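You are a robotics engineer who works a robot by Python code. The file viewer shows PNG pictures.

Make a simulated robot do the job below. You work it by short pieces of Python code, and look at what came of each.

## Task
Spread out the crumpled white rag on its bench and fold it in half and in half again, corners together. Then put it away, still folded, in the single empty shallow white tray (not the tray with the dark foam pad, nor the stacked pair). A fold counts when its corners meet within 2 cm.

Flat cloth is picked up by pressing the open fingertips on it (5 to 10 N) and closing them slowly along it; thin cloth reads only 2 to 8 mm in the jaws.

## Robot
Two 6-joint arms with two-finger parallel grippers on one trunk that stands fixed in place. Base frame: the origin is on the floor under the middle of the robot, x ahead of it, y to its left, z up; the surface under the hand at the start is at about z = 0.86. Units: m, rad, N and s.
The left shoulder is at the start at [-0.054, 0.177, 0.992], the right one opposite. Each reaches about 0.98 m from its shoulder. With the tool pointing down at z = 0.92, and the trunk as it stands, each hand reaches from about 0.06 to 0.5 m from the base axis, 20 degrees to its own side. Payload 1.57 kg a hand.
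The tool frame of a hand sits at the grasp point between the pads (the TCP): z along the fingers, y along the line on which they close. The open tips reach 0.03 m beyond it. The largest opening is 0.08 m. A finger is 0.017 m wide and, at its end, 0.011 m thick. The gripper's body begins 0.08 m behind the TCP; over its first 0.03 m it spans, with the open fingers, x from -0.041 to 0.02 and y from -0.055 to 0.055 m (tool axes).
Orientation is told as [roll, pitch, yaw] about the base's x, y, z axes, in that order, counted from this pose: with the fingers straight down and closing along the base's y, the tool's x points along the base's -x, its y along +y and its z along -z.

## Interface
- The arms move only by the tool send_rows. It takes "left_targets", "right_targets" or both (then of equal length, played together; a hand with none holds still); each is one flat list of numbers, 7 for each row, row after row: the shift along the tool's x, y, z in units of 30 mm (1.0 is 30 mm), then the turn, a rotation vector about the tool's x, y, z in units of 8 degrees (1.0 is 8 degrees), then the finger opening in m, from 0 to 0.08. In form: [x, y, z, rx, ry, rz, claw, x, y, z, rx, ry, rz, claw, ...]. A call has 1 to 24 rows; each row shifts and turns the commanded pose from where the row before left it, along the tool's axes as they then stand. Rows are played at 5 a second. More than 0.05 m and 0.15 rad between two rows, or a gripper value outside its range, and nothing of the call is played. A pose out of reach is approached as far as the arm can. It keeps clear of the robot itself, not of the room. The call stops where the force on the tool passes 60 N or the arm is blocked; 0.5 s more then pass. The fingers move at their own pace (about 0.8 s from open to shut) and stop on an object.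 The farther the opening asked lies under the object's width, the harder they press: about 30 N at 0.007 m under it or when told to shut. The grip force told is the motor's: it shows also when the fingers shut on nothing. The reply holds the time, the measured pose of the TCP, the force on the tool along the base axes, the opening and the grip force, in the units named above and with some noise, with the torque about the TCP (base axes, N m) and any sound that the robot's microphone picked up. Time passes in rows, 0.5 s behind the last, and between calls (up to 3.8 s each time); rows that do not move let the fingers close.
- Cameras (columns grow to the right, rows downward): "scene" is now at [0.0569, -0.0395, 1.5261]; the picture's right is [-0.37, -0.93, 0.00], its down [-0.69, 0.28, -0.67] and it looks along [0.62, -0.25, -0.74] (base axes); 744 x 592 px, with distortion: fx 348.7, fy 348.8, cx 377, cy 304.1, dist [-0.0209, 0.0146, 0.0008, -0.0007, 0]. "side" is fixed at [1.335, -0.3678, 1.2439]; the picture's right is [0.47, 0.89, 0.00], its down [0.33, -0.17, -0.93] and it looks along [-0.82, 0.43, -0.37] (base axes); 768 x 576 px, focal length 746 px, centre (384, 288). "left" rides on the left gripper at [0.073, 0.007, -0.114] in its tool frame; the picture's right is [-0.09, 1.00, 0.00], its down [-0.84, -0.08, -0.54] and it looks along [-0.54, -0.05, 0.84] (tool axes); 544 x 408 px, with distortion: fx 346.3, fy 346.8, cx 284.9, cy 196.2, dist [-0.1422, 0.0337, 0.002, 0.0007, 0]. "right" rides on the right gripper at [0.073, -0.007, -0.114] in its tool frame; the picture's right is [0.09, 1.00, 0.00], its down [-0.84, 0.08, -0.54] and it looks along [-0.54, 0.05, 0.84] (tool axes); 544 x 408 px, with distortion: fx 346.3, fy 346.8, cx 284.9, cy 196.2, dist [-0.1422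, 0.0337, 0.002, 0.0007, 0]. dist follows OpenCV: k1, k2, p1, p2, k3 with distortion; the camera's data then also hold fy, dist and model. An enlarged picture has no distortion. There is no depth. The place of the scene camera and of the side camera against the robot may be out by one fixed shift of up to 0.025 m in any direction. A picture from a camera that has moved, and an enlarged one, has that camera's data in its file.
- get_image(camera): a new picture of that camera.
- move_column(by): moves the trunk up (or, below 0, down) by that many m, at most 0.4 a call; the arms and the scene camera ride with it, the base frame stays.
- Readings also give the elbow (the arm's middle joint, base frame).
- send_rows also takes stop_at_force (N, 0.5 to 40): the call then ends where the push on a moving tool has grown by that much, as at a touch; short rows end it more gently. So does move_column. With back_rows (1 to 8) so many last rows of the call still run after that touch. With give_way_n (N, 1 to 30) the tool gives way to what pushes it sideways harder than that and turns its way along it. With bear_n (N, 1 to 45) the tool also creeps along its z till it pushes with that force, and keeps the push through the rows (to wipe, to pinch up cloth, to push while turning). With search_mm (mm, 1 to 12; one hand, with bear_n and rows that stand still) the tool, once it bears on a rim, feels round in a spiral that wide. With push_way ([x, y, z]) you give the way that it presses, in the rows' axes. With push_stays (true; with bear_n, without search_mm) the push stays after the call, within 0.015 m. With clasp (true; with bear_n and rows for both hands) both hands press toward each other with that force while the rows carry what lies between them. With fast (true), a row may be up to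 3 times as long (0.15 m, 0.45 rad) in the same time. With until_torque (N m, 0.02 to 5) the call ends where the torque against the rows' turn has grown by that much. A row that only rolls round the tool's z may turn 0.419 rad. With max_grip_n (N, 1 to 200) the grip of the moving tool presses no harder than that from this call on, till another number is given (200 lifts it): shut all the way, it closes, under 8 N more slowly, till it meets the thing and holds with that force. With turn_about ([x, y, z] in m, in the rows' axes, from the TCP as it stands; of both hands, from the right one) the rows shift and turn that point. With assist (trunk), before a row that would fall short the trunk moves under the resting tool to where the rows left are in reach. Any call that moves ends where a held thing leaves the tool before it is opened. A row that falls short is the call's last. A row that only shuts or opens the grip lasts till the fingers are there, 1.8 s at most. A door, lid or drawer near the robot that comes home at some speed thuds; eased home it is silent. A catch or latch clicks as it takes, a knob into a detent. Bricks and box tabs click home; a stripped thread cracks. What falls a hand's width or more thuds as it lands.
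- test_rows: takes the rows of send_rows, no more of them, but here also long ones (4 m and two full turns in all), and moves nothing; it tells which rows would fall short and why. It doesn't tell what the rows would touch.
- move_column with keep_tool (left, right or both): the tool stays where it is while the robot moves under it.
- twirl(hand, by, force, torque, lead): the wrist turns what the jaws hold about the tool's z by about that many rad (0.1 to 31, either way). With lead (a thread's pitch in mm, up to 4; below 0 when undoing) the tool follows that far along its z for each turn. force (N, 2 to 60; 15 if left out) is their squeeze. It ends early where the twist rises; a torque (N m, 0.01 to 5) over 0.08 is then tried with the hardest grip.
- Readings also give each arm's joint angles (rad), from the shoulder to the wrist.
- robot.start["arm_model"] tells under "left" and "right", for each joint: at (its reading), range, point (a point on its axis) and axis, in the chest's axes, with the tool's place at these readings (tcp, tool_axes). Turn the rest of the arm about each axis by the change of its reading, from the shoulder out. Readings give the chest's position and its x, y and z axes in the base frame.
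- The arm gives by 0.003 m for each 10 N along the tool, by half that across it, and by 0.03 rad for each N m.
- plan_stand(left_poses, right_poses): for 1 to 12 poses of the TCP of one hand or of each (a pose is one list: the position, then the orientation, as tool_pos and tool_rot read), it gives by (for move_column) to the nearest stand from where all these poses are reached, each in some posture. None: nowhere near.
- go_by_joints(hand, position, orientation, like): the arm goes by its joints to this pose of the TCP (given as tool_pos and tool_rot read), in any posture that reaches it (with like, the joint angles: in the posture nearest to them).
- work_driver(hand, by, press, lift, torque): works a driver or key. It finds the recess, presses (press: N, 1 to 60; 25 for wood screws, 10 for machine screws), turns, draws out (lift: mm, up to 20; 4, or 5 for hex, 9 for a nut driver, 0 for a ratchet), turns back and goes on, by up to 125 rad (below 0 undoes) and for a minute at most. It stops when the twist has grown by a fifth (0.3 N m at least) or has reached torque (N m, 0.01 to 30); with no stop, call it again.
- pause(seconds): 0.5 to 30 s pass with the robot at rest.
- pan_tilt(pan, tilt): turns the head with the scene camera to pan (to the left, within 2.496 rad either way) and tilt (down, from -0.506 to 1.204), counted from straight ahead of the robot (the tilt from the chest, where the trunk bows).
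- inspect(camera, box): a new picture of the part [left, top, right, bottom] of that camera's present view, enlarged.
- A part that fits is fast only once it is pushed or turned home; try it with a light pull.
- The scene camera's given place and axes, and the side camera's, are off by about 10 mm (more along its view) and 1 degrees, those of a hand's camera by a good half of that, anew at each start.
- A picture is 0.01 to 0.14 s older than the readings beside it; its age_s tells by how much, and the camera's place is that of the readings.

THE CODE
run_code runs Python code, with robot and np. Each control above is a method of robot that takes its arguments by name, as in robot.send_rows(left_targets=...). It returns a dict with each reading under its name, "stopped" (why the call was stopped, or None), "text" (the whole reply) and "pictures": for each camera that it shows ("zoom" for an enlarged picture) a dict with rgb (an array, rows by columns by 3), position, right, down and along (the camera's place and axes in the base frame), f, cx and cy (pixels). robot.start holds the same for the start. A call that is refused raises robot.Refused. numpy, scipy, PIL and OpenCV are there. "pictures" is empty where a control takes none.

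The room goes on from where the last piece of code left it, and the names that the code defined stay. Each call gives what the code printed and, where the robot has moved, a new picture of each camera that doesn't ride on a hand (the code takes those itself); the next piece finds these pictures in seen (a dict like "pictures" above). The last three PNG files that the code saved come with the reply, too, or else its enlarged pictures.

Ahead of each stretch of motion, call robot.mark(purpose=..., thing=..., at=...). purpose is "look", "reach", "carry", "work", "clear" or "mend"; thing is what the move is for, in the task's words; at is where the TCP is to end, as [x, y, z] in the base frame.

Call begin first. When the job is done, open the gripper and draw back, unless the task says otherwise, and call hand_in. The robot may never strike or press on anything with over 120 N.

Request:
begin()

```text
The code runs in /workdir/runs/start0.
clock: 0.0
left_tool_pos: [0.4528, 0.1494, 1.0917]
left_tool_rot: [0.0, 0.002, 0.0]
left_contact_force: [-0.4, 0.0, -0.1]
left_wrist_torque: [0.04, 0.01, -0.02]
left_opening: 0.08
left_gripper_force: 0.1
left_joint angles: [-0.058, 0.131, 0.0, 1.419, -0.009, 1.429, 0.058]
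left_elbow: [0.0386, 0.1742, 1.3247]
right_tool_pos: [0.4979, -0.2081, 1.1336]
right_tool_rot: [0.0, -0.001, 0.001]
right_contact_force: [0.7, 0.1, 0.4]
right_wrist_torque: [-0.01, 0.01, -0.01]
right_opening: 0.08
right_gripper_force: 0.1
right_joint angles: [0.063, 0.29, 0.0, 1.227, 0.009, 1.428, -0.063]
right_elbow: [0.0871, -0.1847, 1.3038]
trunk travel left (down, up): [-0.275, 0.053]
chest position: [-0.0827, -0.0004, 0.9965]
chest axes: [[0.9899, -0.0002, -0.1418], [0.0002, 1.0, 0.0], [0.1418, 0.0, 0.9899]]
head pan, tilt: [-0.382, 0.836]
at 0 s; pictures: scene, side
```

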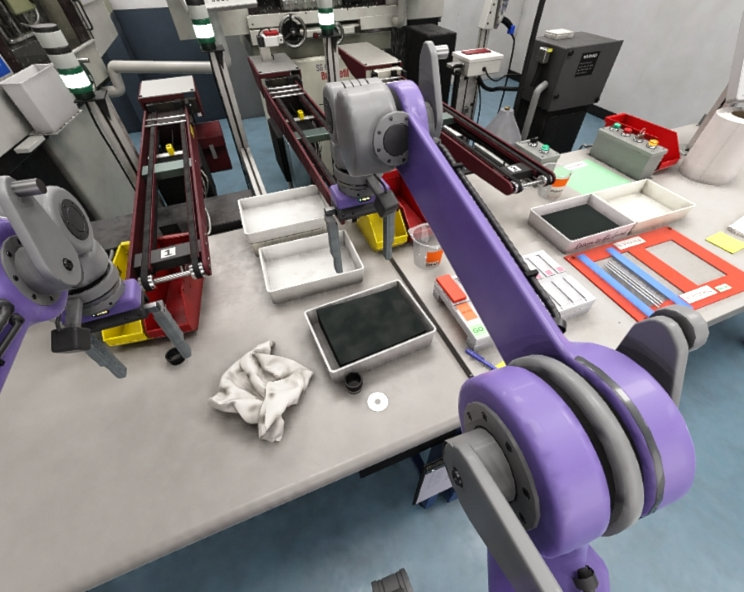

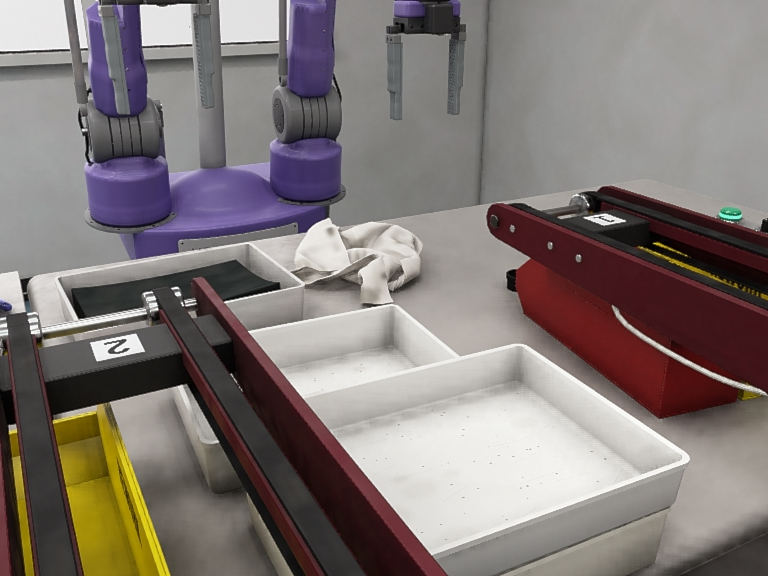

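```python
import numpy as np, cv2
from PIL import Image
print(robot.start.keys())
for k,v in robot.start['pictures'].items():
    print(k,{a:b for a,b in v.items() if a!='rgb'})
print(robot.start['arm_model'])
def save(p,name):
    Image.fromarray(np.asarray(p['rgb']).astype(np.uint8)).save(name)
r=robot.get_image(camera='left'); L0=r['pictures']['left']; save(L0,'l0.png'); print({a:b for a,b in L0.items() if a!='rgb'})
r=robot.get_image(camera='right'); R0=r['pictures']['right']; save(R0,'r0.png'); print({a:b for a,b in R0.items() if a!='rgb'})
r=robot.inspect(camera='scene',box=[180,310,360,460]); Z0=r['pictures']['zoom']; save(Z0,'z0.png'); print({a:b for a,b in Z0.items() if a!='rgb'}, Z0['rgb'].shape)
```

```text
dict_keys(['stopped', 'text', 'clock', 'left_tool_pos', 'left_tool_rot', 'left_contact_force', 'left_wrist_torque', 'left_opening', 'left_gripper_force', 'left_joint angles', 'left_elbow', 'right_tool_pos', 'right_tool_rot', 'right_contact_force', 'right_wrist_torque', 'right_opening', 'right_gripper_force', 'right_joint angles', 'right_elbow', 'trunk travel left (down, up)', 'chest position', 'chest axes', 'head pan, tilt', 'pictures', 'arm_model'])
scene {'position': array([ 0.0569, -0.0395,  1.5261]), 'right': array([-0.3739, -0.9275,  0.    ]), 'down': array([-0.6883,  0.2775, -0.6703]), 'along': array([ 0.6217, -0.2506, -0.7421]), 'f': 348.7, 'cx': 377.0, 'cy': 304.1, 'fy': 348.8, 'dist': array([-0.0209,  0.0146,  0.0008, -0.0007,  0.    ]), 'model': 'radial', 'age_s': 0.039}
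right {'position': array([ 0.4249, -0.2153,  1.2478]), 'right': array([-9.010e-02,  9.959e-01, -2.000e-04]), 'down': array([0.8363, 0.0758, 0.5429]), 'along': array([ 0.5407,  0.0487, -0.8398]), 'f': 346.3, 'cx': 284.9, 'cy': 196.2, 'fy': 346.8, 'dist': array([-0.1422,  0.0337,  0.002 ,  0.0007,  0.    ]), 'model': 'radial', 'age_s': 0.017}
left {'position': array([0.3798, 0.1552, 1.2051]), 'right': array([ 0.0905,  0.9959, -0.    ]), 'down': array([ 0.8372, -0.076 ,  0.5416]), 'along': array([ 0.5394, -0.049 , -0.8406]), 'f': 346.3, 'cx': 284.9, 'cy': 196.2, 'fy': 346.8, 'dist': array([-0.1422,  0.0337,  0.002 ,  0.0007,  0.    ]), 'model': 'radial', 'age_s': 0.016}
side {'position': array([ 1.335 , -0.3678,  1.2439]), 'right': array([0.4652, 0.8852, 0.    ]), 'down': array([ 0.3289, -0.1729, -0.9284]), 'along': array([-0.8218,  0.4318, -0.3716]), 'f': 746.1, 'cx': 384.0, 'cy': 288.0, 'age_s': 0.038}
{'left': {'at': [-0.05812, 0.1302, 0.0, 1.4193, -0.0082, 1.42873, 0.05829], 'range': [[-2.25147, 2.25147], [-0.90757, 1.46608], [0.0, 0.0], [0.48869, 2.9147], [-2.86234, 2.86234], [-2.00713, 2.00713], [-3.00197, 3.00197]], 'point': [[0.03, 0.1766, -0.1619], [0.03, 0.1766, 0.0], [0.0434, 0.1758, 0.1021], [0.0745, 0.174, 0.3403], [0.3871, 0.1558, 0.3881], [0.487, 0.15, 0.3881], [0.4962, 0.15, 0.3238]], 'axis': [[0.0, 0.0, 1.0], [0.0, 0.0, 0.0], [0.0, 0.0, 0.0], [0.0, 0.0, 0.0], [-0.9983, 0.058, 0.0], [0.058, 0.9983, 0.0082], [-0.1418, 0.0001, 0.9899]], 'slides': [False, False, False, False, False, False, False], 'tcp': [0.5182, 0.15, 0.1703], 'tool_axes': [[-0.9899, 0.0003, -0.1418], [0.0003, 1.0, -0.0001], [0.1418, -0.0001, -0.9899]]}, 'right': {'at': [0.06318, 0.2892, 0.0, 1.22679, 0.00908, 1.42838, -0.0637], 'range': [[-2.25147, 2.25147], [-0.90757, 1.46608], [0.0, 0.0], [0.48869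, 2.9147], [-2.86234, 2.86234], [-2.00713, 2.00713], [-3.00197, 3.00197]], 'point': [[0.03, -0.1766, -0.1619], [0.03, -0.1766, 0.0], [0.0593, -0.1784, 0.0987], [0.1277, -0.1827, 0.329], [0.4253, -0.2016, 0.4358], [0.5251, -0.2079, 0.4358], [0.5343, -0.2079, 0.3714]], 'axis': [[0.0, 0.0, -1.0], [0.0, 0.0, 0.0], [0.0, 0.0, 0.0], [0.0, 0.0, 0.0], [0.998, -0.0632, 0.0], [0.0632, 0.998, 0.0091], [0.1422, 0.0, -0.9898]], 'slides': [False, False, False, False, False, False, False], 'tcp': [0.5564, -0.2079, 0.218], 'tool_axes': [[-0.9898, 0.0002, -0.1422], [0.0002, 1.0, 0.0001], [0.1422, 0.0, -0.9898]]}}
{'position': array([0.3798, 0.1552, 1.2051]), 'right': array([ 0.0905,  0.9959, -0.    ]), 'down': array([ 0.8372, -0.076 ,  0.5416]), 'along': array([ 0.5394, -0.049 , -0.8406]), 'f': 346.3, 'cx': 284.9, 'cy': 196.2, 'fy': 346.8, 'dist': array([-0.1422,  0.0337,  0.002 ,  0.0007,  0.    ]), 'model': 'radial', 'age_s': 0.016}
{'position': array([ 0.4249, -0.2153,  1.2478]), 'right': array([-9.010e-02,  9.959e-01, -2.000e-04]), 'down': array([0.8363, 0.0758, 0.5429]), 'along': array([ 0.5407,  0.0487, -0.8398]), 'f': 346.3, 'cx': 284.9, 'cy': 196.2, 'fy': 346.8, 'dist': array([-0.1422,  0.0337,  0.002 ,  0.0007,  0.    ]), 'model': 'radial', 'age_s': 0.017}
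{'position': array([ 0.0569, -0.0395,  1.5261]), 'right': array([-0.3739, -0.9275,  0.    ]), 'down': array([-0.6883,  0.2775, -0.6703]), 'along': array([ 0.6217, -0.2506, -0.7421]), 'f': 1364.9, 'cx': 792.6, 'cy': -23.0, 'age_s': 0.039} (590, 744, 3)
at 0 s; pictures: l0.png, r0.png, z0.png
```

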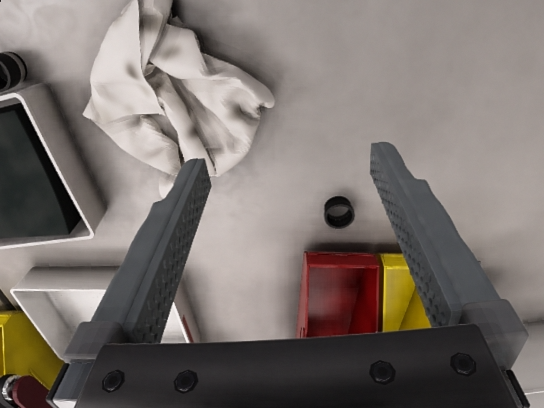

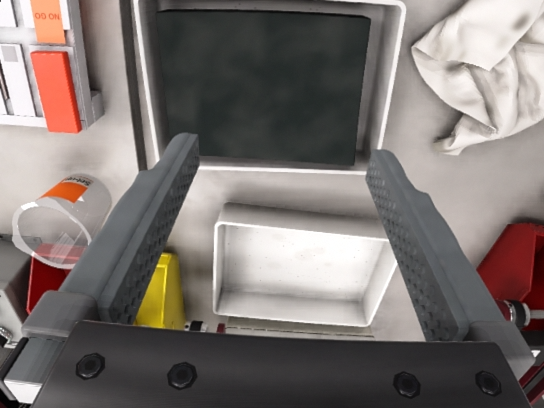

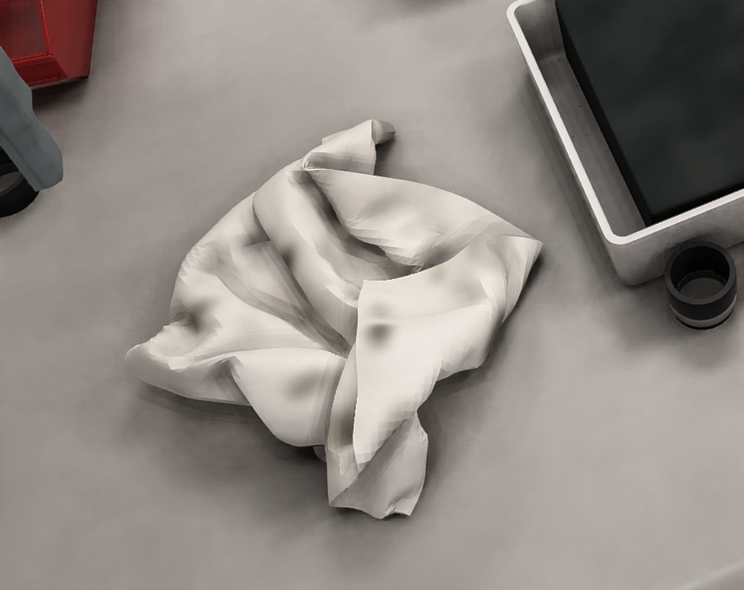

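```python
def Kof(p):
    return np.array([[p['f'],0,p['cx']],[0,p.get('fy',p['f']),p['cy']],[0,0,1.]])
def Dof(p):
    d=p.get('dist',None)
    return np.zeros(5) if d is None else np.array(d,float)
def Rof(p): return np.array([p['right'],p['down'],p['along']],float)
def ray(p,uv):
    n=cv2.undistortPointsIter(np.array([[uv]],float),Kof(p),Dof(p),None,None,(3,50,1e-8))[0,0]
    d=Rof(p).T@np.array([n[0],n[1],1.]); return d/np.linalg.norm(d)
def onz(p,uv,z):
    d=ray(p,uv); o=np.array(p['position']); return o+d*(z-o[2])/d[2]
def proj(p,P):
    P=np.asarray(P,float); c=(P-np.array(p['position']))@Rof(p).T
    x=c[...,0]/c[...,2]; y=c[...,1]/c[...,2]; k1,k2,p1,p2,k3=Dof(p); r2=x*x+y*y
    f=1+k1*r2+k2*r2*r2+k3*r2**3
    xd=x*f+2*p1*x*y+p2*(r2+2*x*x); yd=y*f+p1*(r2+2*y*y)+2*p2*x*y
    return np.stack([p['f']*xd+p['cx'],p.get('fy',p['f'])*yd+p['cy']],-1)
def tri(*obs):
    A=np.zeros((3,3));b=np.zeros(3)
    for p,uv in obs:
        d=ray(p,uv);M=np.eye(3)-np.outer(d,d);A+=M;b+=M@np.array(p['position'])
    X=np.linalg.solve(A,b)
    return X,[np.round(proj(p,X)-np.array(uv),1) for p,uv in obs]
def ortho(p,z,xr,yr,res=0.001,grid=0.05):
    xs=np.arange(xr[1],xr[0],-res); ys=np.arange(yr[1],yr[0],-res)
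    X,Y=np.meshgrid(xs,ys,indexing='ij'); uv=proj(p,np.stack([X,Y,np.full_like(X,z)],-1)).astype(np.float32)
    im=cv2.remap(np.asarray(p['rgb']).astype(np.uint8),uv[...,0],uv[...,1],cv2.INTER_CUBIC)
    im=np.ascontiguousarray(im)
    if grid:
        ov=im.copy()
        for x in np.arange(np.ceil(xr[0]/grid)*grid,xr[1],grid):
            r=int(round((xr[1]-x)/res)); cv2.line(ov,(0,r),(im.shape[1],r),(0,200,255),1); cv2.putText(im,'%.2f'%x,(0,r-2),0,0.4,(255,0,0),1);cv2.putText(ov,'%.2f'%x,(0,r-2),0,0.4,(255,0,0),1)
        for y in np.arange(np.ceil(yr[0]/grid)*grid,yr[1],grid):
            c=int(round((yr[1]-y)/res)); cv2.line(ov,(c,0),(c,im.shape[0]),(0,200,255),1); cv2.putText(im,'%.2f'%y,(c+2,12),0,0.4,(255,0,0),1);cv2.putText(ov,'%.2f'%y,(c+2,12),0,0.4,(255,0,0),1)
        im=cv2.addWeighted(im,0.65,ov,0.35,0)
    return im
S0=robot.start['pictures']['scene']; D0=robot.start['pictures']['side']
Image.fromarray(ortho(S0,0.86,(0.1,0.95),(-0.5,0.6))).save('o0.png')
r=robot.inspect(camera='left',box=[60,0,310,210]); ZL0=r['pictures']['zoom']; save(ZL0,'zl0.png')
r=robot.inspect(camera='side',box=[270,190,450,325]); ZD0=r['pictures']['zoom']; save(ZD0,'zd0.png')
```

```text
at 0 s; pictures: o0.png, zl0.png, zd0.png
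```

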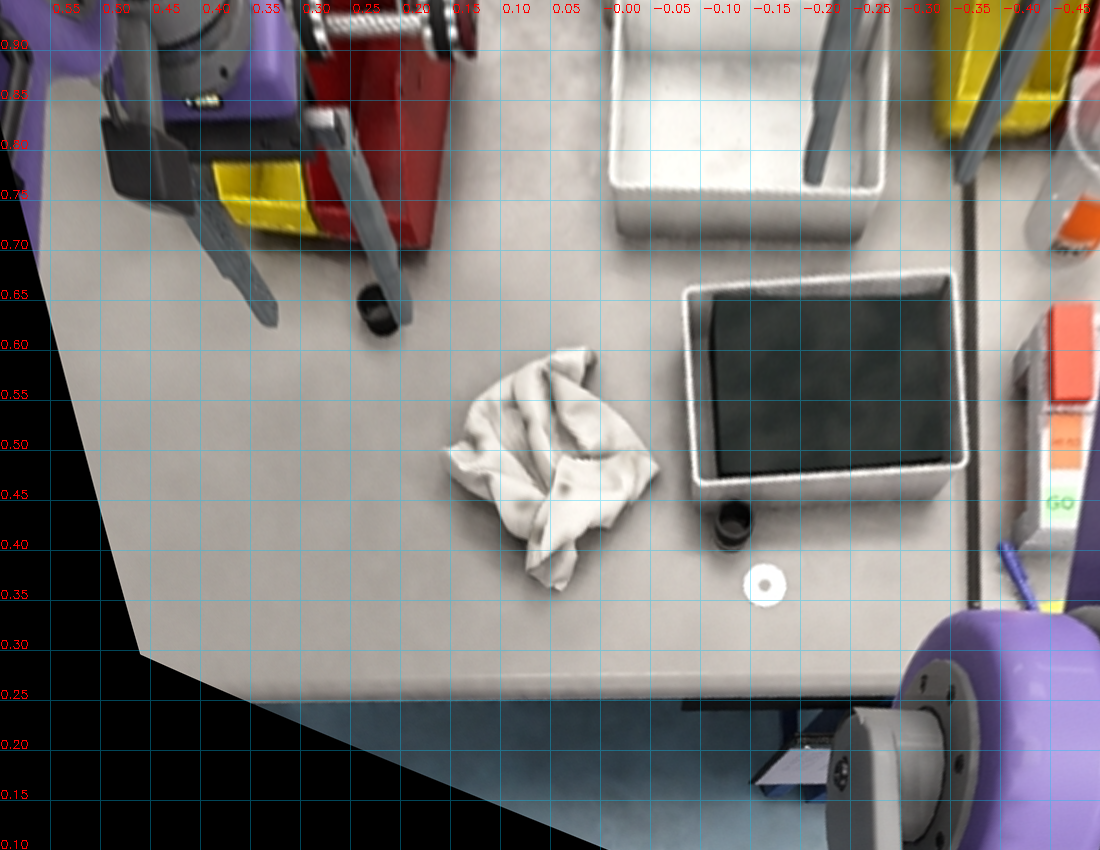

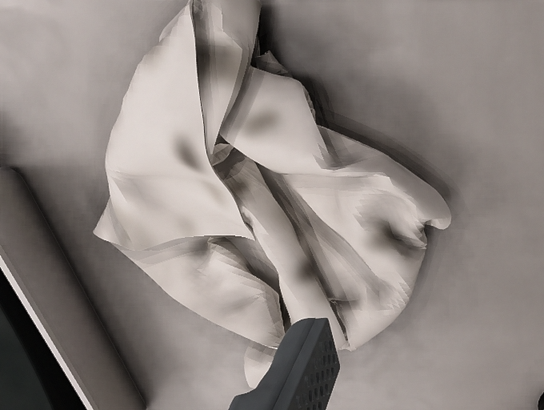

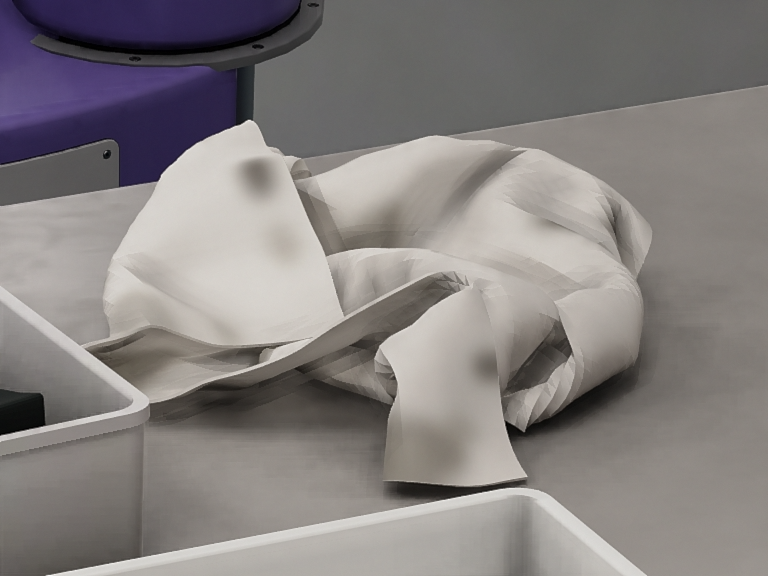

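```python
def zoom(cam,box,name=None):
    r=robot.inspect(camera=cam,box=[int(b) for b in box]); p=r['pictures']['zoom']
    if name: save(p,name)
    return p
def enh(p,name,lo=60,hi=255,s=1.5):
    im=np.asarray(p['rgb']).astype(np.float32)
    im=np.clip((im-lo)/(hi-lo),0,1)*255
    im=cv2.resize(im,None,fx=s,fy=s,interpolation=cv2.INTER_CUBIC)
    Image.fromarray(np.clip(im,0,255).astype(np.uint8)).save(name)
Z1=zoom('scene',[200,338,324,446]); enh(Z1,'z1.png')
ZR1=zoom('right',[395,0,544,165]); enh(ZR1,'zr1.png')
ZD1=zoom('side',[290,210,426,312]); enh(ZD1,'zd1.png')
```

```text
at 0 s; pictures: z1.png, zr1.png, zd1.png
```

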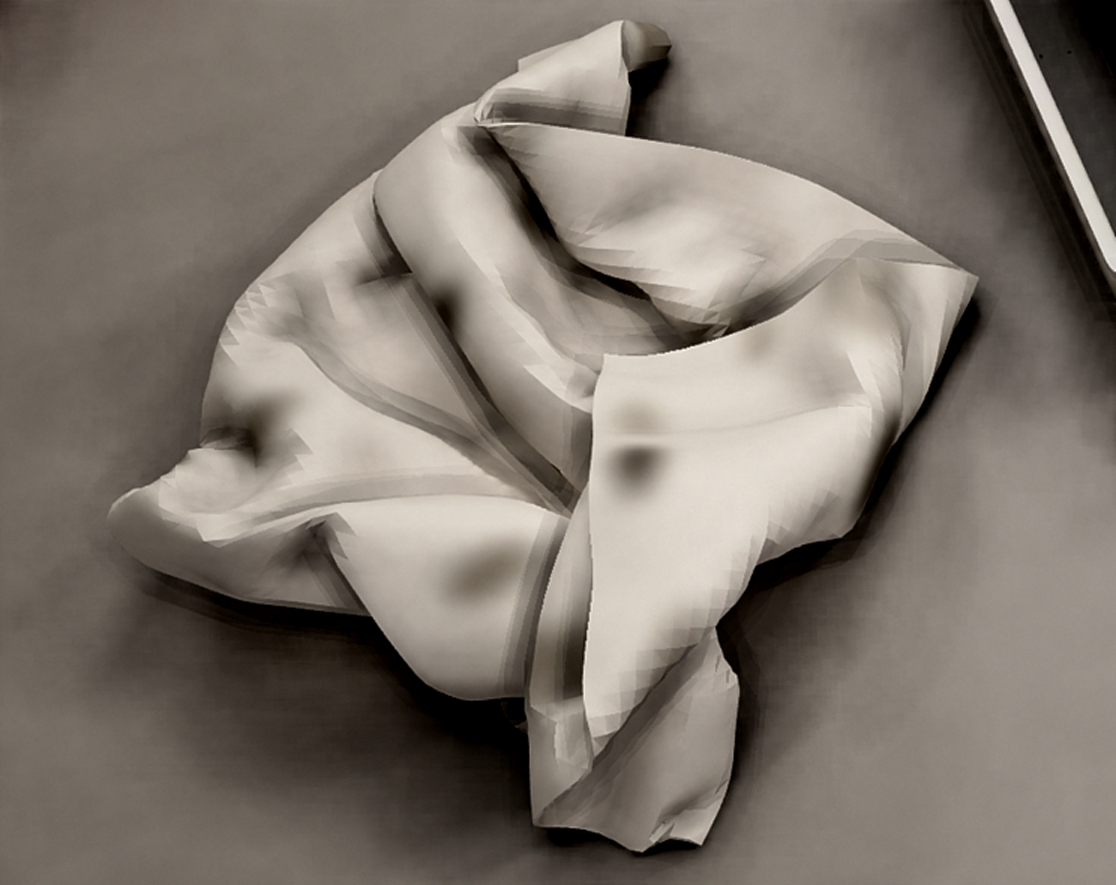

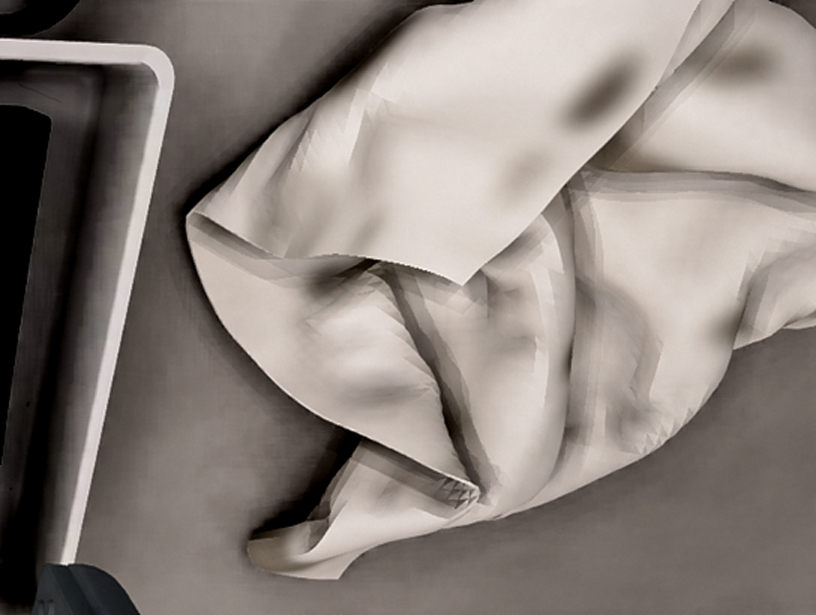

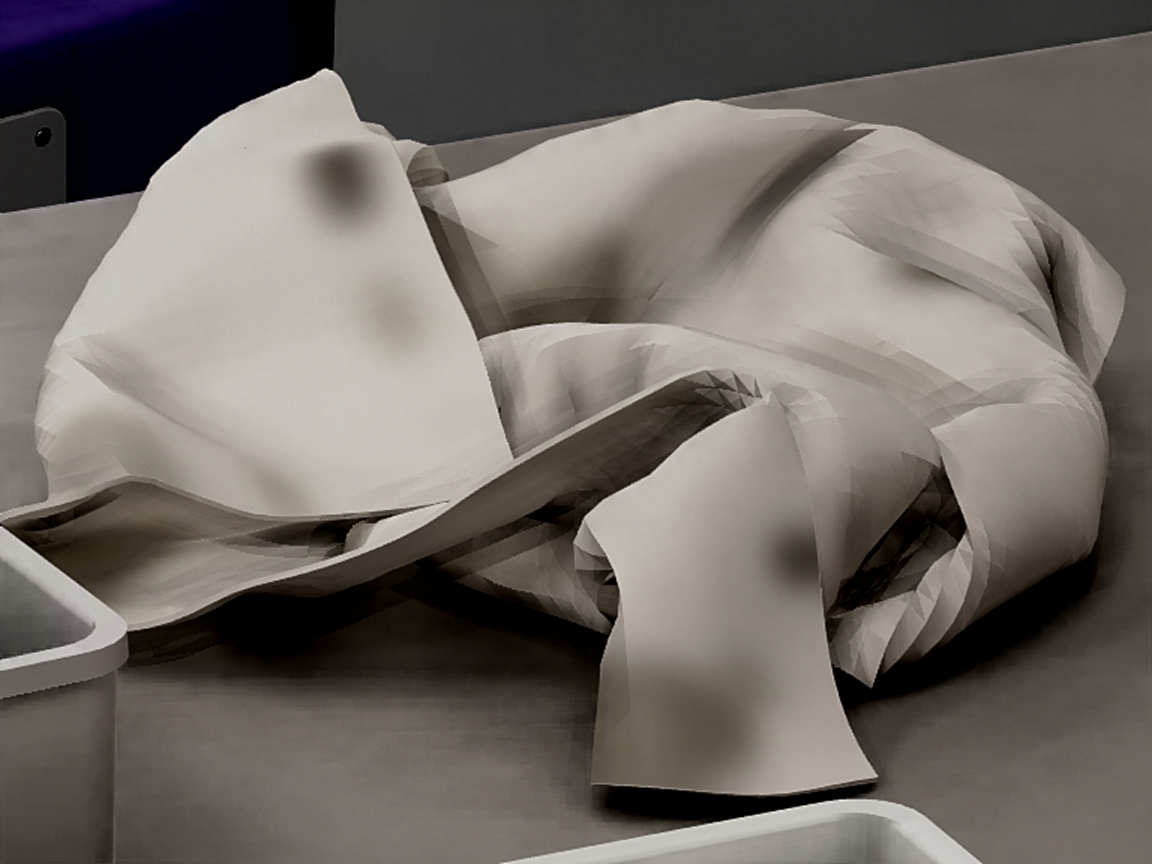

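```python
s=1.5
def u(x,y,s=1.5): return ((x+0.5)/s-0.5,(y+0.5)/s-0.5)
pts={
'A':[(Z1,u(604,354)),(ZR1,u(463,284)),(ZL0,(254,238))],
'F':[(Z1,u(978,277)),(ZR1,u(187,215)),(ZL0,(94,232))],
'K':[(Z1,u(478,122)),(ZR1,u(480,497)),(ZD1,u(768,396))],
'B':[(Z1,u(519,61)),(ZR1,u(338,579)),(ZD1,u(878,778))],
'B2':[(Z1,u(671,45)),(ZR1,u(249,555)),(ZD1,u(591,783))],
'spot':[(Z1,u(634,462)),(ZR1,u(603,95)),(ZD1,u(342,182)),(ZL0,(187,152))],
}
for k,o in pts.items():
    X,e=tri(*o); print(k,np.round(X,4),e)
    for i in range(len(o)):
        for j in range(i):
            X,e=tri(o[i],o[j]); print('    ',j,i,np.round(X,4),e)
for h,poses in [('left',[[0.6,0.04,0.89,0,0,0]]),('left',[[0.5,0.04,0.89,0,0,0]]),('left',[[0.55,0.3,0.89,0,0,0]]),('left',[[0.6,0.04,0.89,0,-0.5,0]]),('left',[[0.6,0.04,0.89,0,0.5,0]]),('right',[[0.78,-0.13,0.90,0,0,0]]),('right',[[0.78,-0.13,0.90,0,-0.6,0]]),('right',[[0.78,-0.13,0.90,0,0.6,0]])]:
    try:
        r=robot.plan_stand(**{h+'_poses':poses}); print(h,poses,r['text'])
    except Exception as e: print(e)
```

```text
A [0.4847 0.0265 0.87  ] [array([27.3,  1. ]), array([14.2,  8. ]), array([ 6.7, -0.9])]
     0 1 [0.4889 0.0321 0.8589] [array([ 9.3, 12.8]), array([17.2, 11. ])]
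     0 2 [0.4761 0.0328 0.8927] [array([ 1.4, -3.2]), array([ 1.3, -5. ])]
     1 2 [0.4842 0.0209 0.8661] [array([-1.1, -3.2]), array([-0.6,  4. ])]
F [ 0.474  -0.0678  0.8651] [array([22.3,  1.9]), array([13.2,  9.9]), array([ 3.3, -1.3])]
     0 1 [ 0.476  -0.0659  0.8585] [array([11.1, 12.4]), array([18.6,  8. ])]
     0 2 [ 0.4697 -0.0596  0.8798] [array([ 0.5, -1.4]), array([ 0.3, -2.2])]
     1 2 [ 0.4733 -0.0732  0.8605] [array([-2.1, -4.3]), array([-0.5,  5.7])]
K [0.5371 0.041  0.9181] [array([20. , -7.4]), array([39.2,  7.1]), array([-22.1,  41.4])]
     0 1 [0.5512 0.0485 0.8891] [array([ 7.4, 12.4]), array([14.1, 12.3])]
     0 2 [0.5318 0.0485 0.9247] [array([-3.6,  1.6]), array([-2.3, -0.4])]
     1 2 [0.5391 0.0345 0.9208] [array([-43.7,  37.1]), array([27.4, 12.2])]
B [0.5869 0.0327 0.8762] [array([20., -8.]), array([33.3,  6.1]), array([-24.7,  40.7])]
     0 1 [0.607  0.0414 0.8401] [array([ 6. , 10.6]), array([12.8, 11.3])]
     0 2 [0.5816 0.041  0.882 ] [array([-2.9,  1.3]), array([-1.6, -0.3])]
     1 2 [0.5889 0.026  0.8793] [array([-47.5,  36.7]), array([22.7, 10.9])]
B2 [ 0.576  -0.0078  0.8802] [array([ 18.4, -12.8]), array([31.5,  1.3]), array([-21.6,  37.7])]
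     0 1 [ 5.979e-01 -1.000e-04  8.407e-01] [array([4.7, 7.9]), array([9.8, 8. ])]
     0 2 [5.690e-01 6.000e-04 8.846e-01] [array([-1.3,  0.6]), array([-0.7, -0.1])]
     1 2 [ 0.5793 -0.0147  0.8846] [array([-44.2,  30. ]), array([20.2,  9.3])]
spot [0.4254 0.0219 0.922 ] [array([ 19. , -10.3]), array([51.3,  3.1]), array([-15.2,  43.9]), array([-7.1, -3.7])]
     0 1 [0.4313 0.0256 0.8979] [array([12.1, 15.7]), array([20.1, 11.5])]
     0 2 [0.4191 0.0284 0.9303] [array([-2.4,  0.9]), array([-1.7, -0.1])]
     1 2 [0.4284 0.0134 0.9273] [array([-42.9,  31.6]), array([35.5, 10.7])]
     0 3 [0.4249 0.0273 0.9242] [array([ 2.4, -5. ]), array([ 2.3, -7. ])]
     1 3 [0.4284 0.0152 0.9023] [array([-2. , -4.7]), array([-1.6,  6. ])]
     2 3 [0.425  0.0277 0.9318] [array([-3.4, -1.1]), array([4.9, 1.8])]
left [[0.6, 0.04, 0.89, 0, 0, 0]] by: 0.0
left [[0.5, 0.04, 0.89, 0, 0, 0]] by: 0.0
left [[0.55, 0.3, 0.89, 0, 0, 0]] by: 0.0
left [[0.6, 0.04, 0.89, 0, -0.5, 0]] by: 0.0
left [[0.6, 0.04, 0.89, 0, 0.5, 0]] by: None
right [[0.78, -0.13, 0.9, 0, 0, 0]] by: None
right [[0.78, -0.13, 0.9, 0, -0.6, 0]] by: 0.0
right [[0.78, -0.13, 0.9, 0, 0.6, 0]] by: None
at 0 s; pictures: scene, side
```

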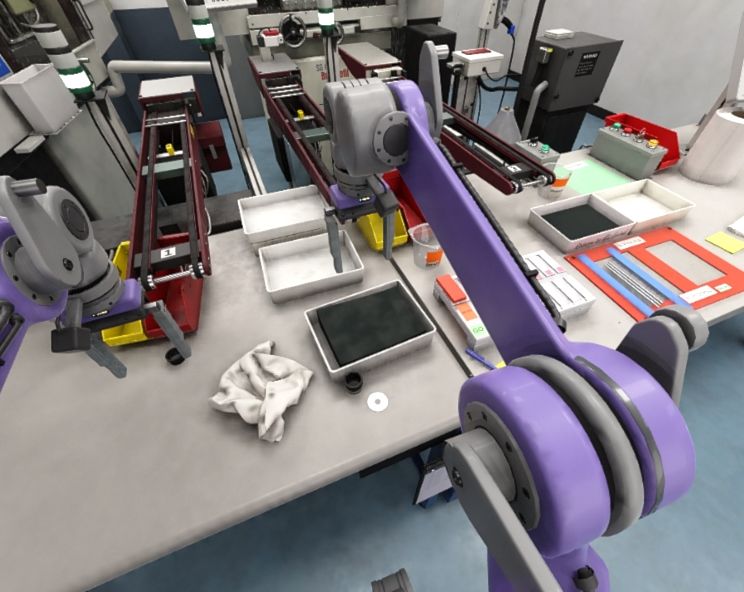

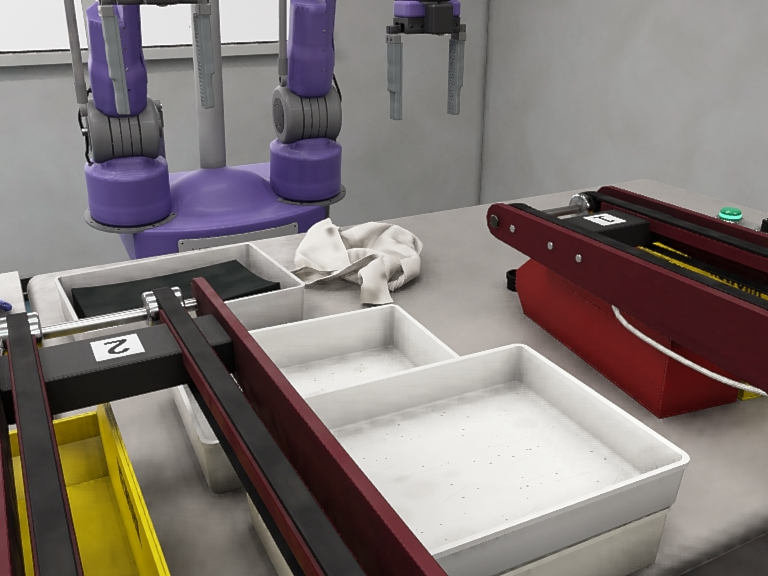

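```python
from scipy.spatial.transform import Rotation as Rot
R0m=np.diag([-1.,1,-1])
def Rtool(rpy): return Rot.from_euler('xyz',rpy).as_matrix()@R0m
def tipbox(pos,rpy,op):
    R=Rtool(rpy); out=[]
    for sg in (-1,1):
        out.append([np.array(pos)+R@np.array([x,sg*(op/2+y),0.03]) for x,y in ((-.0085,0),(.0085,0),(.0085,.011),(-.0085,.011))])
    return np.array(out)
st=robot.start
def draw_tips(p,states,name,s=1.5):
    im=cv2.resize(np.asarray(p['rgb']).astype(np.uint8),None,fx=s,fy=s,interpolation=cv2.INTER_CUBIC)
    for pos,rpy,op in states:
        for q in tipbox(pos,rpy,op):
            uv=(proj(p,q)+0.5)*s-0.5
            cv2.polylines(im,[np.round(uv).astype(np.int32)],True,(255,0,0),1)
    Image.fromarray(im).save(name)
sts=[(st[h+'_tool_pos'],st[h+'_tool_rot'],0.08) for h in ('left','right')]
Za=zoom('scene',[80,290,204,390]); draw_tips(Za,sts,'a.png')
Zb=zoom('scene',[300,190,424,290]); draw_tips(Zb,sts,'b.png')
Zc=zoom('side',[360,40,488,136]); draw_tips(Zc,sts,'c.png')
```

```text
at 0 s; pictures: a.png, b.png, c.png
```

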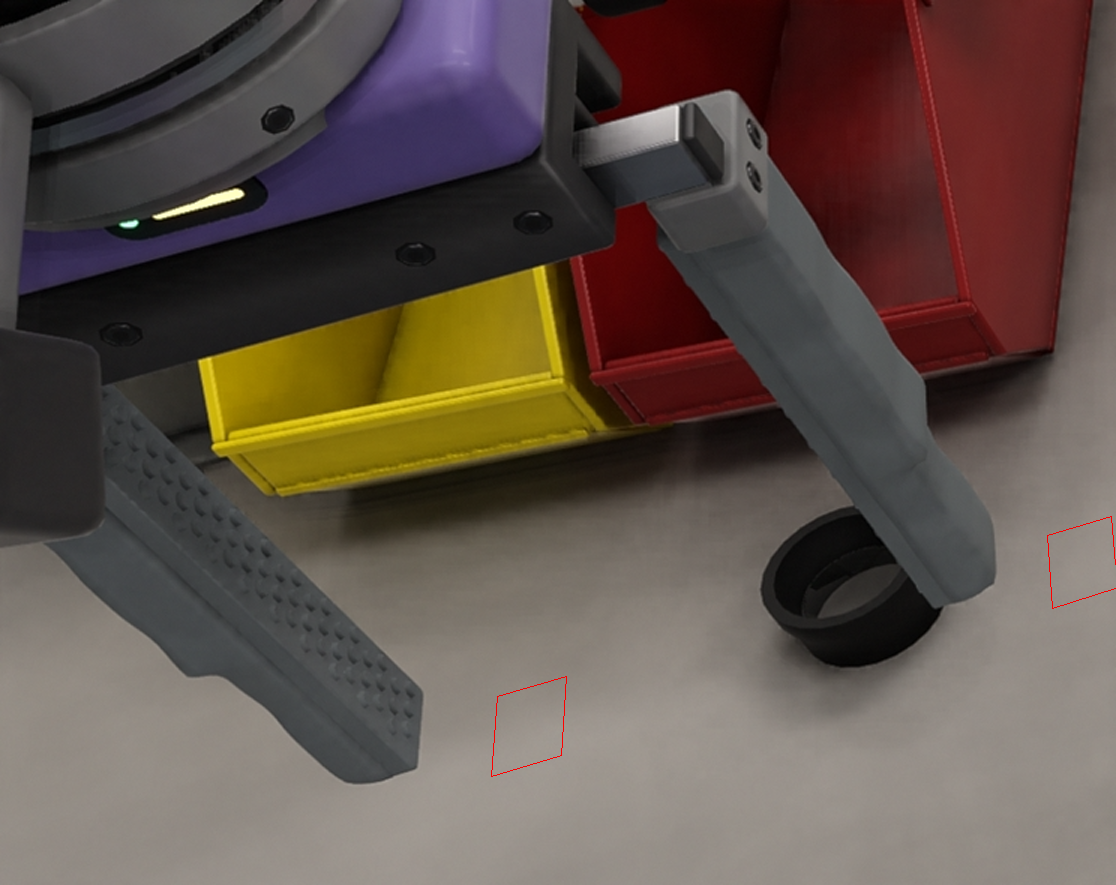

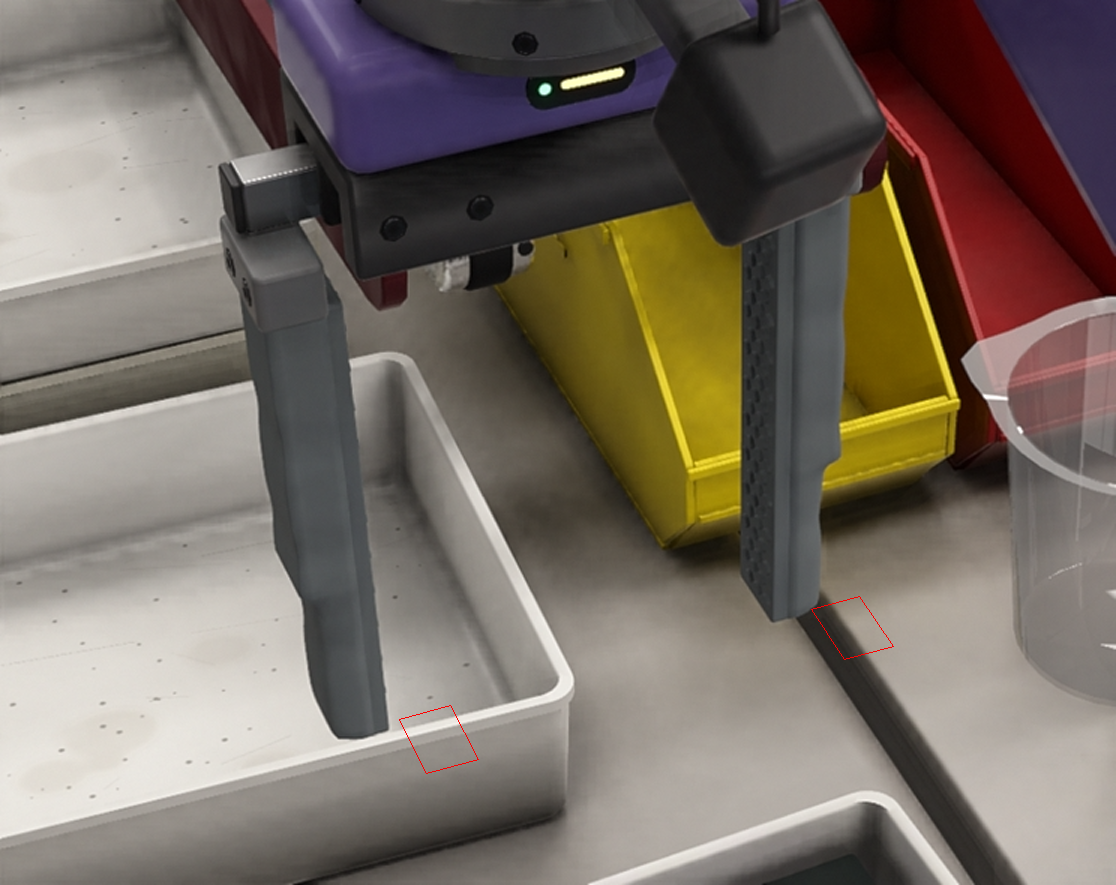

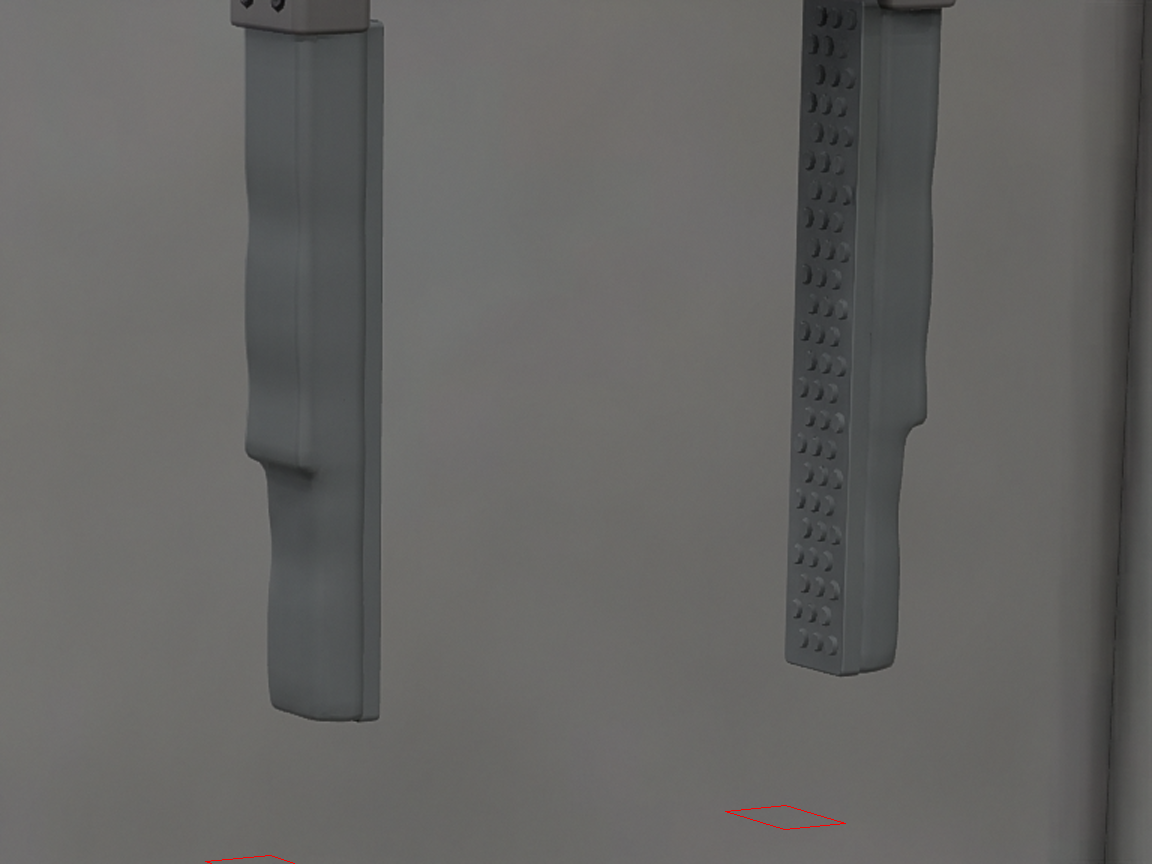

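```python
Zd=zoom('side',[100,40,228,136]); draw_tips(Zd,sts,'d.png')
Ze=zoom('left',[150,90,430,300]); draw_tips(Ze,sts[:1],'e.png',2)
Zf=zoom('right',[140,90,420,300]); draw_tips(Zf,sts[1:],'f.png',2)
```

```text
at 0 s; pictures: d.png, e.png, f.png
```

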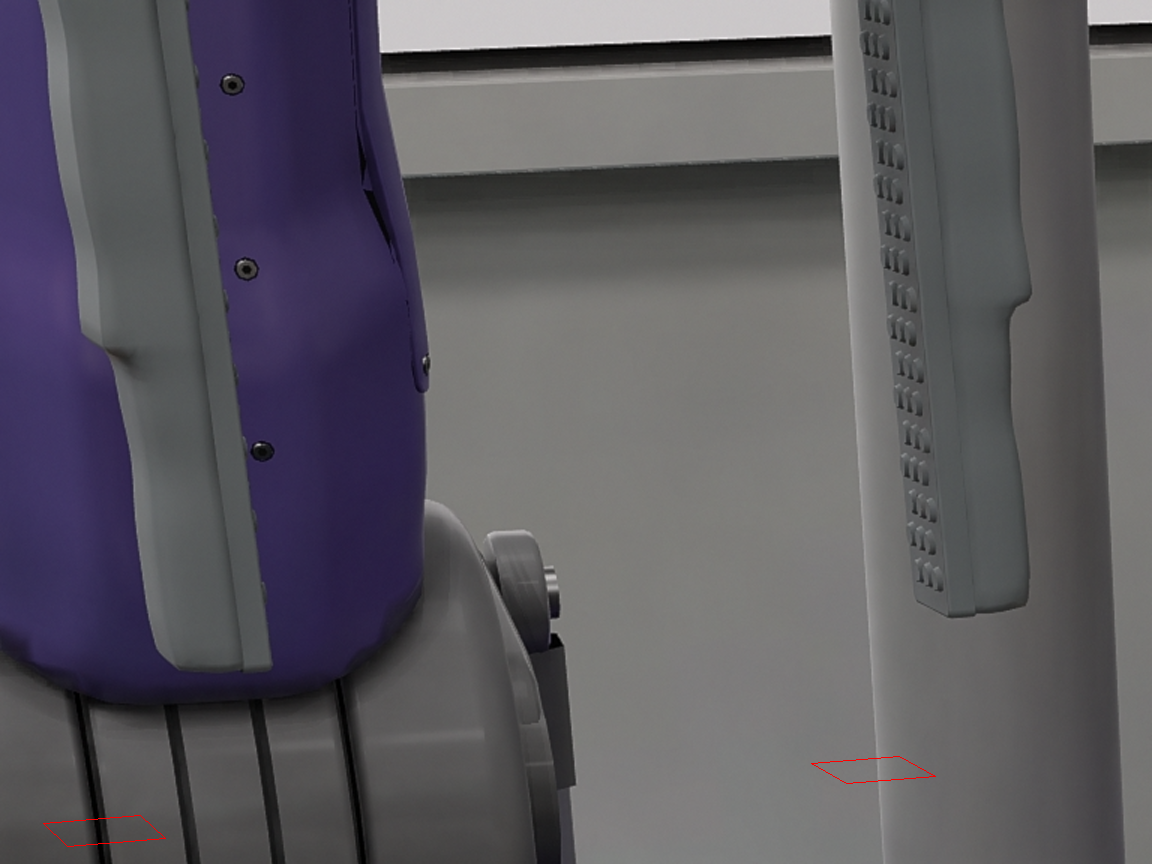

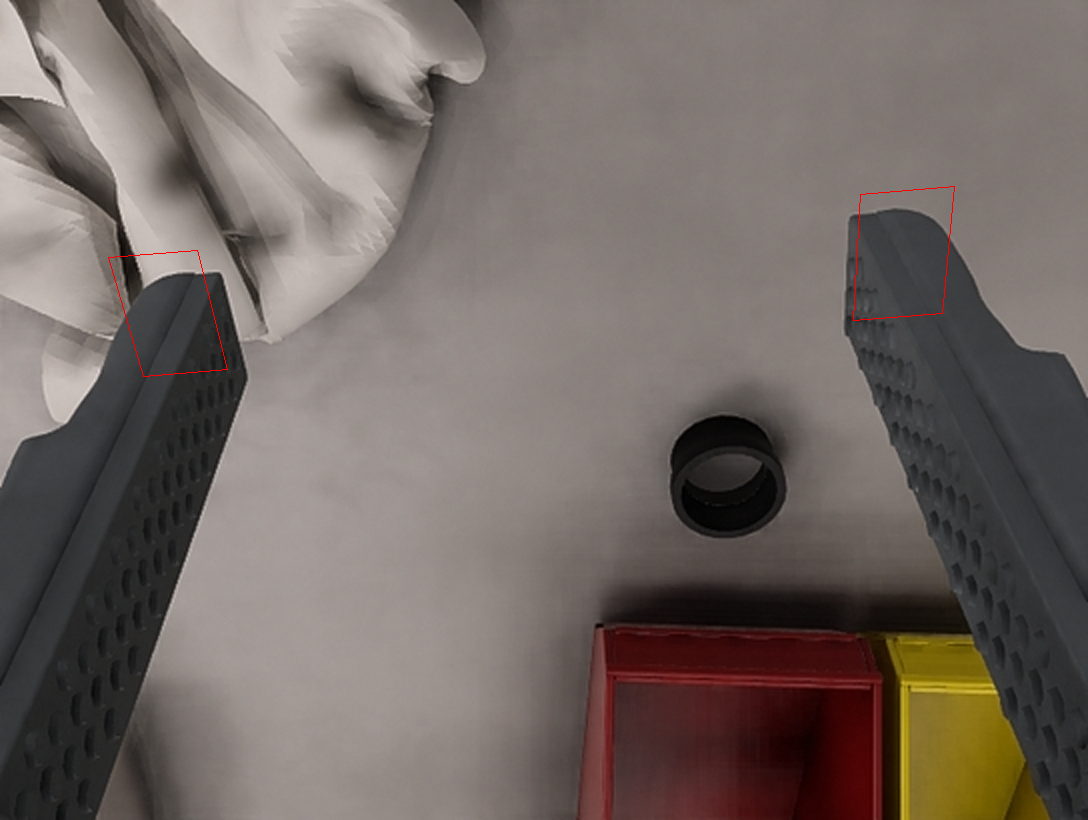

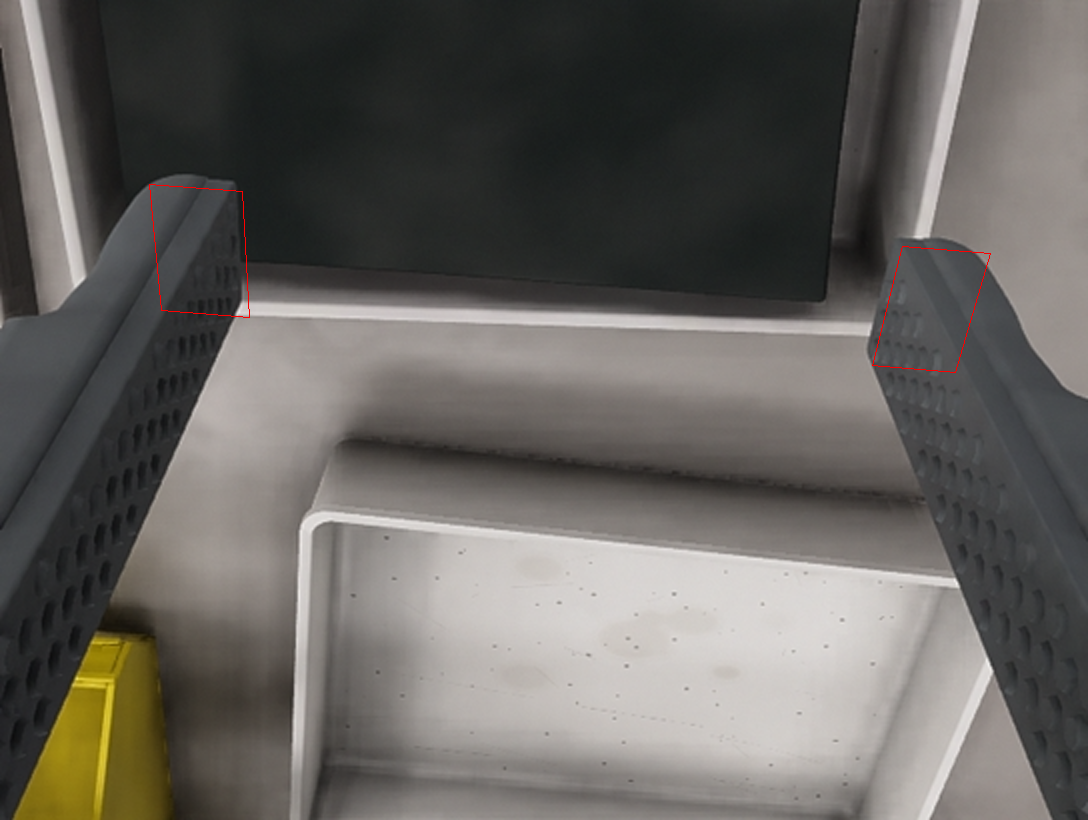

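```python
from scipy.optimize import least_squares
CAMS=['scene','side','left','right']
CAL={c:np.zeros(6) for c in CAMS}
for p,c in [(S0,'scene'),(Z0,'scene'),(Z1,'scene'),(Za,'scene'),(Zb,'scene'),(D0,'side'),(ZD0,'side'),(ZD1,'side'),(Zc,'side'),(Zd,'side'),(L0,'left'),(ZL0,'left'),(Ze,'left'),(R0,'right'),(ZR1,'right'),(Zf,'right')]: p['cam']=c
def cor(p,cal=None):
    d=(cal or CAL)[p['cam']]; R=Rof(p); q=dict(p)
    q['position']=np.array(p['position'])+R.T@d[:3]
    R2=Rot.from_rotvec(d[3:]).as_matrix()@R
    q['right'],q['down'],q['along']=R2; return q
def tp(h,x,y,st=st):
    return np.array(st[h+'_tool_pos'])+Rtool(st[h+'_tool_rot'])@np.array([x*0.0085,y*0.04,0.03])
known=[(Za,u(422,692),tp('left',-1,1)),(Za,u(417,768),tp('left',1,1)),(Za,u(938,604),tp('left',1,-1)),
(Zb,u(388,730),tp('right',1,1)),(Zb,u(741,574),tp('right',-1,-1)),(Zb,u(773,620),tp('right',1,-1)),
(Zc,u(380,718),tp('left',-1,-1)),(Zc,u(842,675),tp('left',-1,1)),(Zc,u(786,661),tp('left',1,1)),
(Zd,u(272,669),tp('right',-1,-1)),(Zd,u(948,616),tp('right',-1,1)),(Zd,u(915,600),tp('right',1,1)),
(Ze,u(219,273,2),tp('left',1,-1)),(Ze,u(247,378,2),tp('left',-1,-1)),(Ze,u(850,217,2),tp('left',1,1)),(Ze,u(845,333,2),tp('left',-1,1)),
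(Zf,u(235,182,2),tp('right',1,-1)),(Zf,u(243,303,2),tp('right',-1,-1)),(Zf,u(898,240,2),tp('right',1,1)),(Zf,u(868,350,2),tp('right',-1,1))]
free=dict(pts)
free['trayNR']=[(Zb,u(566,694)),(Zf,u(311,520,2))]
free['foamFR']=[(Zb,u(876,797)),(R0,(157,169))]
free.pop('foamFR')
free['redNR']=[(Za,u(1053,351)),(Ze,u(597,626,2))]
free['redTop']=[(Za,u(592,377)),(Ze,u(881,680,2))]
free['foamNL']=[(Z0,(617,243)),(ZR1,u(165,55)),(L0,(18,95))]
free['foamFL']=[(Z0,(512,8)),(ZD1,u(118,632)),(L0,(92,236))]
def BA(known,free,verbose=True,onplane={}):
    names=list(free); X0=[tri(*[(cor(p),uv) for p,uv in free[k]])[0] for k in names]
    x0=np.concatenate([CAL[c] for c in CAMS]+X0)
    def res(x,split=False):
        cal={c:x[6*i:6*i+6] for i,c in enumerate(CAMS)}; out=[]; lab=[]
        for c in CAMS:
            out.append(cal[c]/(np.array([.015]*3+[.017]*3) if c in('scene','side') else np.array([.005]*3+[.01]*3))); lab.append(c)
        for p,uv,X in known:
            q=cor(p,cal); d=np.linalg.norm(X-q['position'])
            out.append((proj(q,X)-uv)/q['f']*d/0.001); lab.append('known '+p['cam'])
        for i,k in enumerate(names):
            X=x[24+3*i:27+3*i]
            for p,uv in free[k]:
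                q=cor(p,cal); d=np.linalg.norm(X-q['position'])
                out.append((proj(q,X)-uv)/q['f']*d/0.001); lab.append(k+' '+p['cam'])
            if k in onplane: out.append(np.array([(X[2]-onplane[k])/0.002])); lab.append(k+' plane')
        if split: return out,lab
        return np.concatenate(out)
    sol=least_squares(res,x0,loss='soft_l1',x_scale=0.01)
    for i,c in enumerate(CAMS): CAL[c]=sol.x[6*i:6*i+6]; print(c,np.round(CAL[c],4))
    if verbose:
        for o,l in zip(*res(sol.x,True)):
            if np.abs(o).max()>1.2: print(l,np.round(o,1))
    P={k:sol.x[24+3*i:27+3*i] for i,k in enumerate(names)}
    return P
P=BA(known,free)
for k in P: print(k,np.round(P[k],4))
Image.fromarray(ortho(cor(S0),0.86,(0.1,0.95),(-0.5,0.6))).save('o0.png')
```

```text
scene [ 0.0123  0.008   0.015  -0.0043 -0.0032 -0.0118]
side [-0.0105  0.0163 -0.0112  0.0085  0.0002 -0.0038]
left [ 0.0017 -0.0026 -0.0079  0.0079  0.0152 -0.0046]
right [-0.0005  0.0024  0.0007 -0.0071 -0.0066 -0.0021]
left [ 0.3 -0.5 -1.6  0.8  1.5 -0.5]
known scene [ 0.5 -1.3]
known scene [-1.9  1.1]
known scene [ 1.7 -0.4]
known side [1.4 0.1]
B2 scene [-0.  -1.6]
B2 right [-0.2 -3.5]
spot left [0.  1.2]
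A [0.4806 0.0186 0.8744]
F [ 0.4689 -0.0746  0.8703]
K [0.5398 0.0331 0.905 ]
B [0.5906 0.0247 0.8622]
B2 [ 0.5791 -0.0159  0.8654]
spot [0.4256 0.0134 0.9094]
trayNR [ 0.6849 -0.2714  0.9155]
redNR [0.6922 0.1475 0.8623]
redTop [0.6742 0.2357 0.9162]
foamNL [ 0.428  -0.1071  0.9109]
foamFL [ 0.6009 -0.098   0.9126]
at 0 s; pictures: o0.png
```

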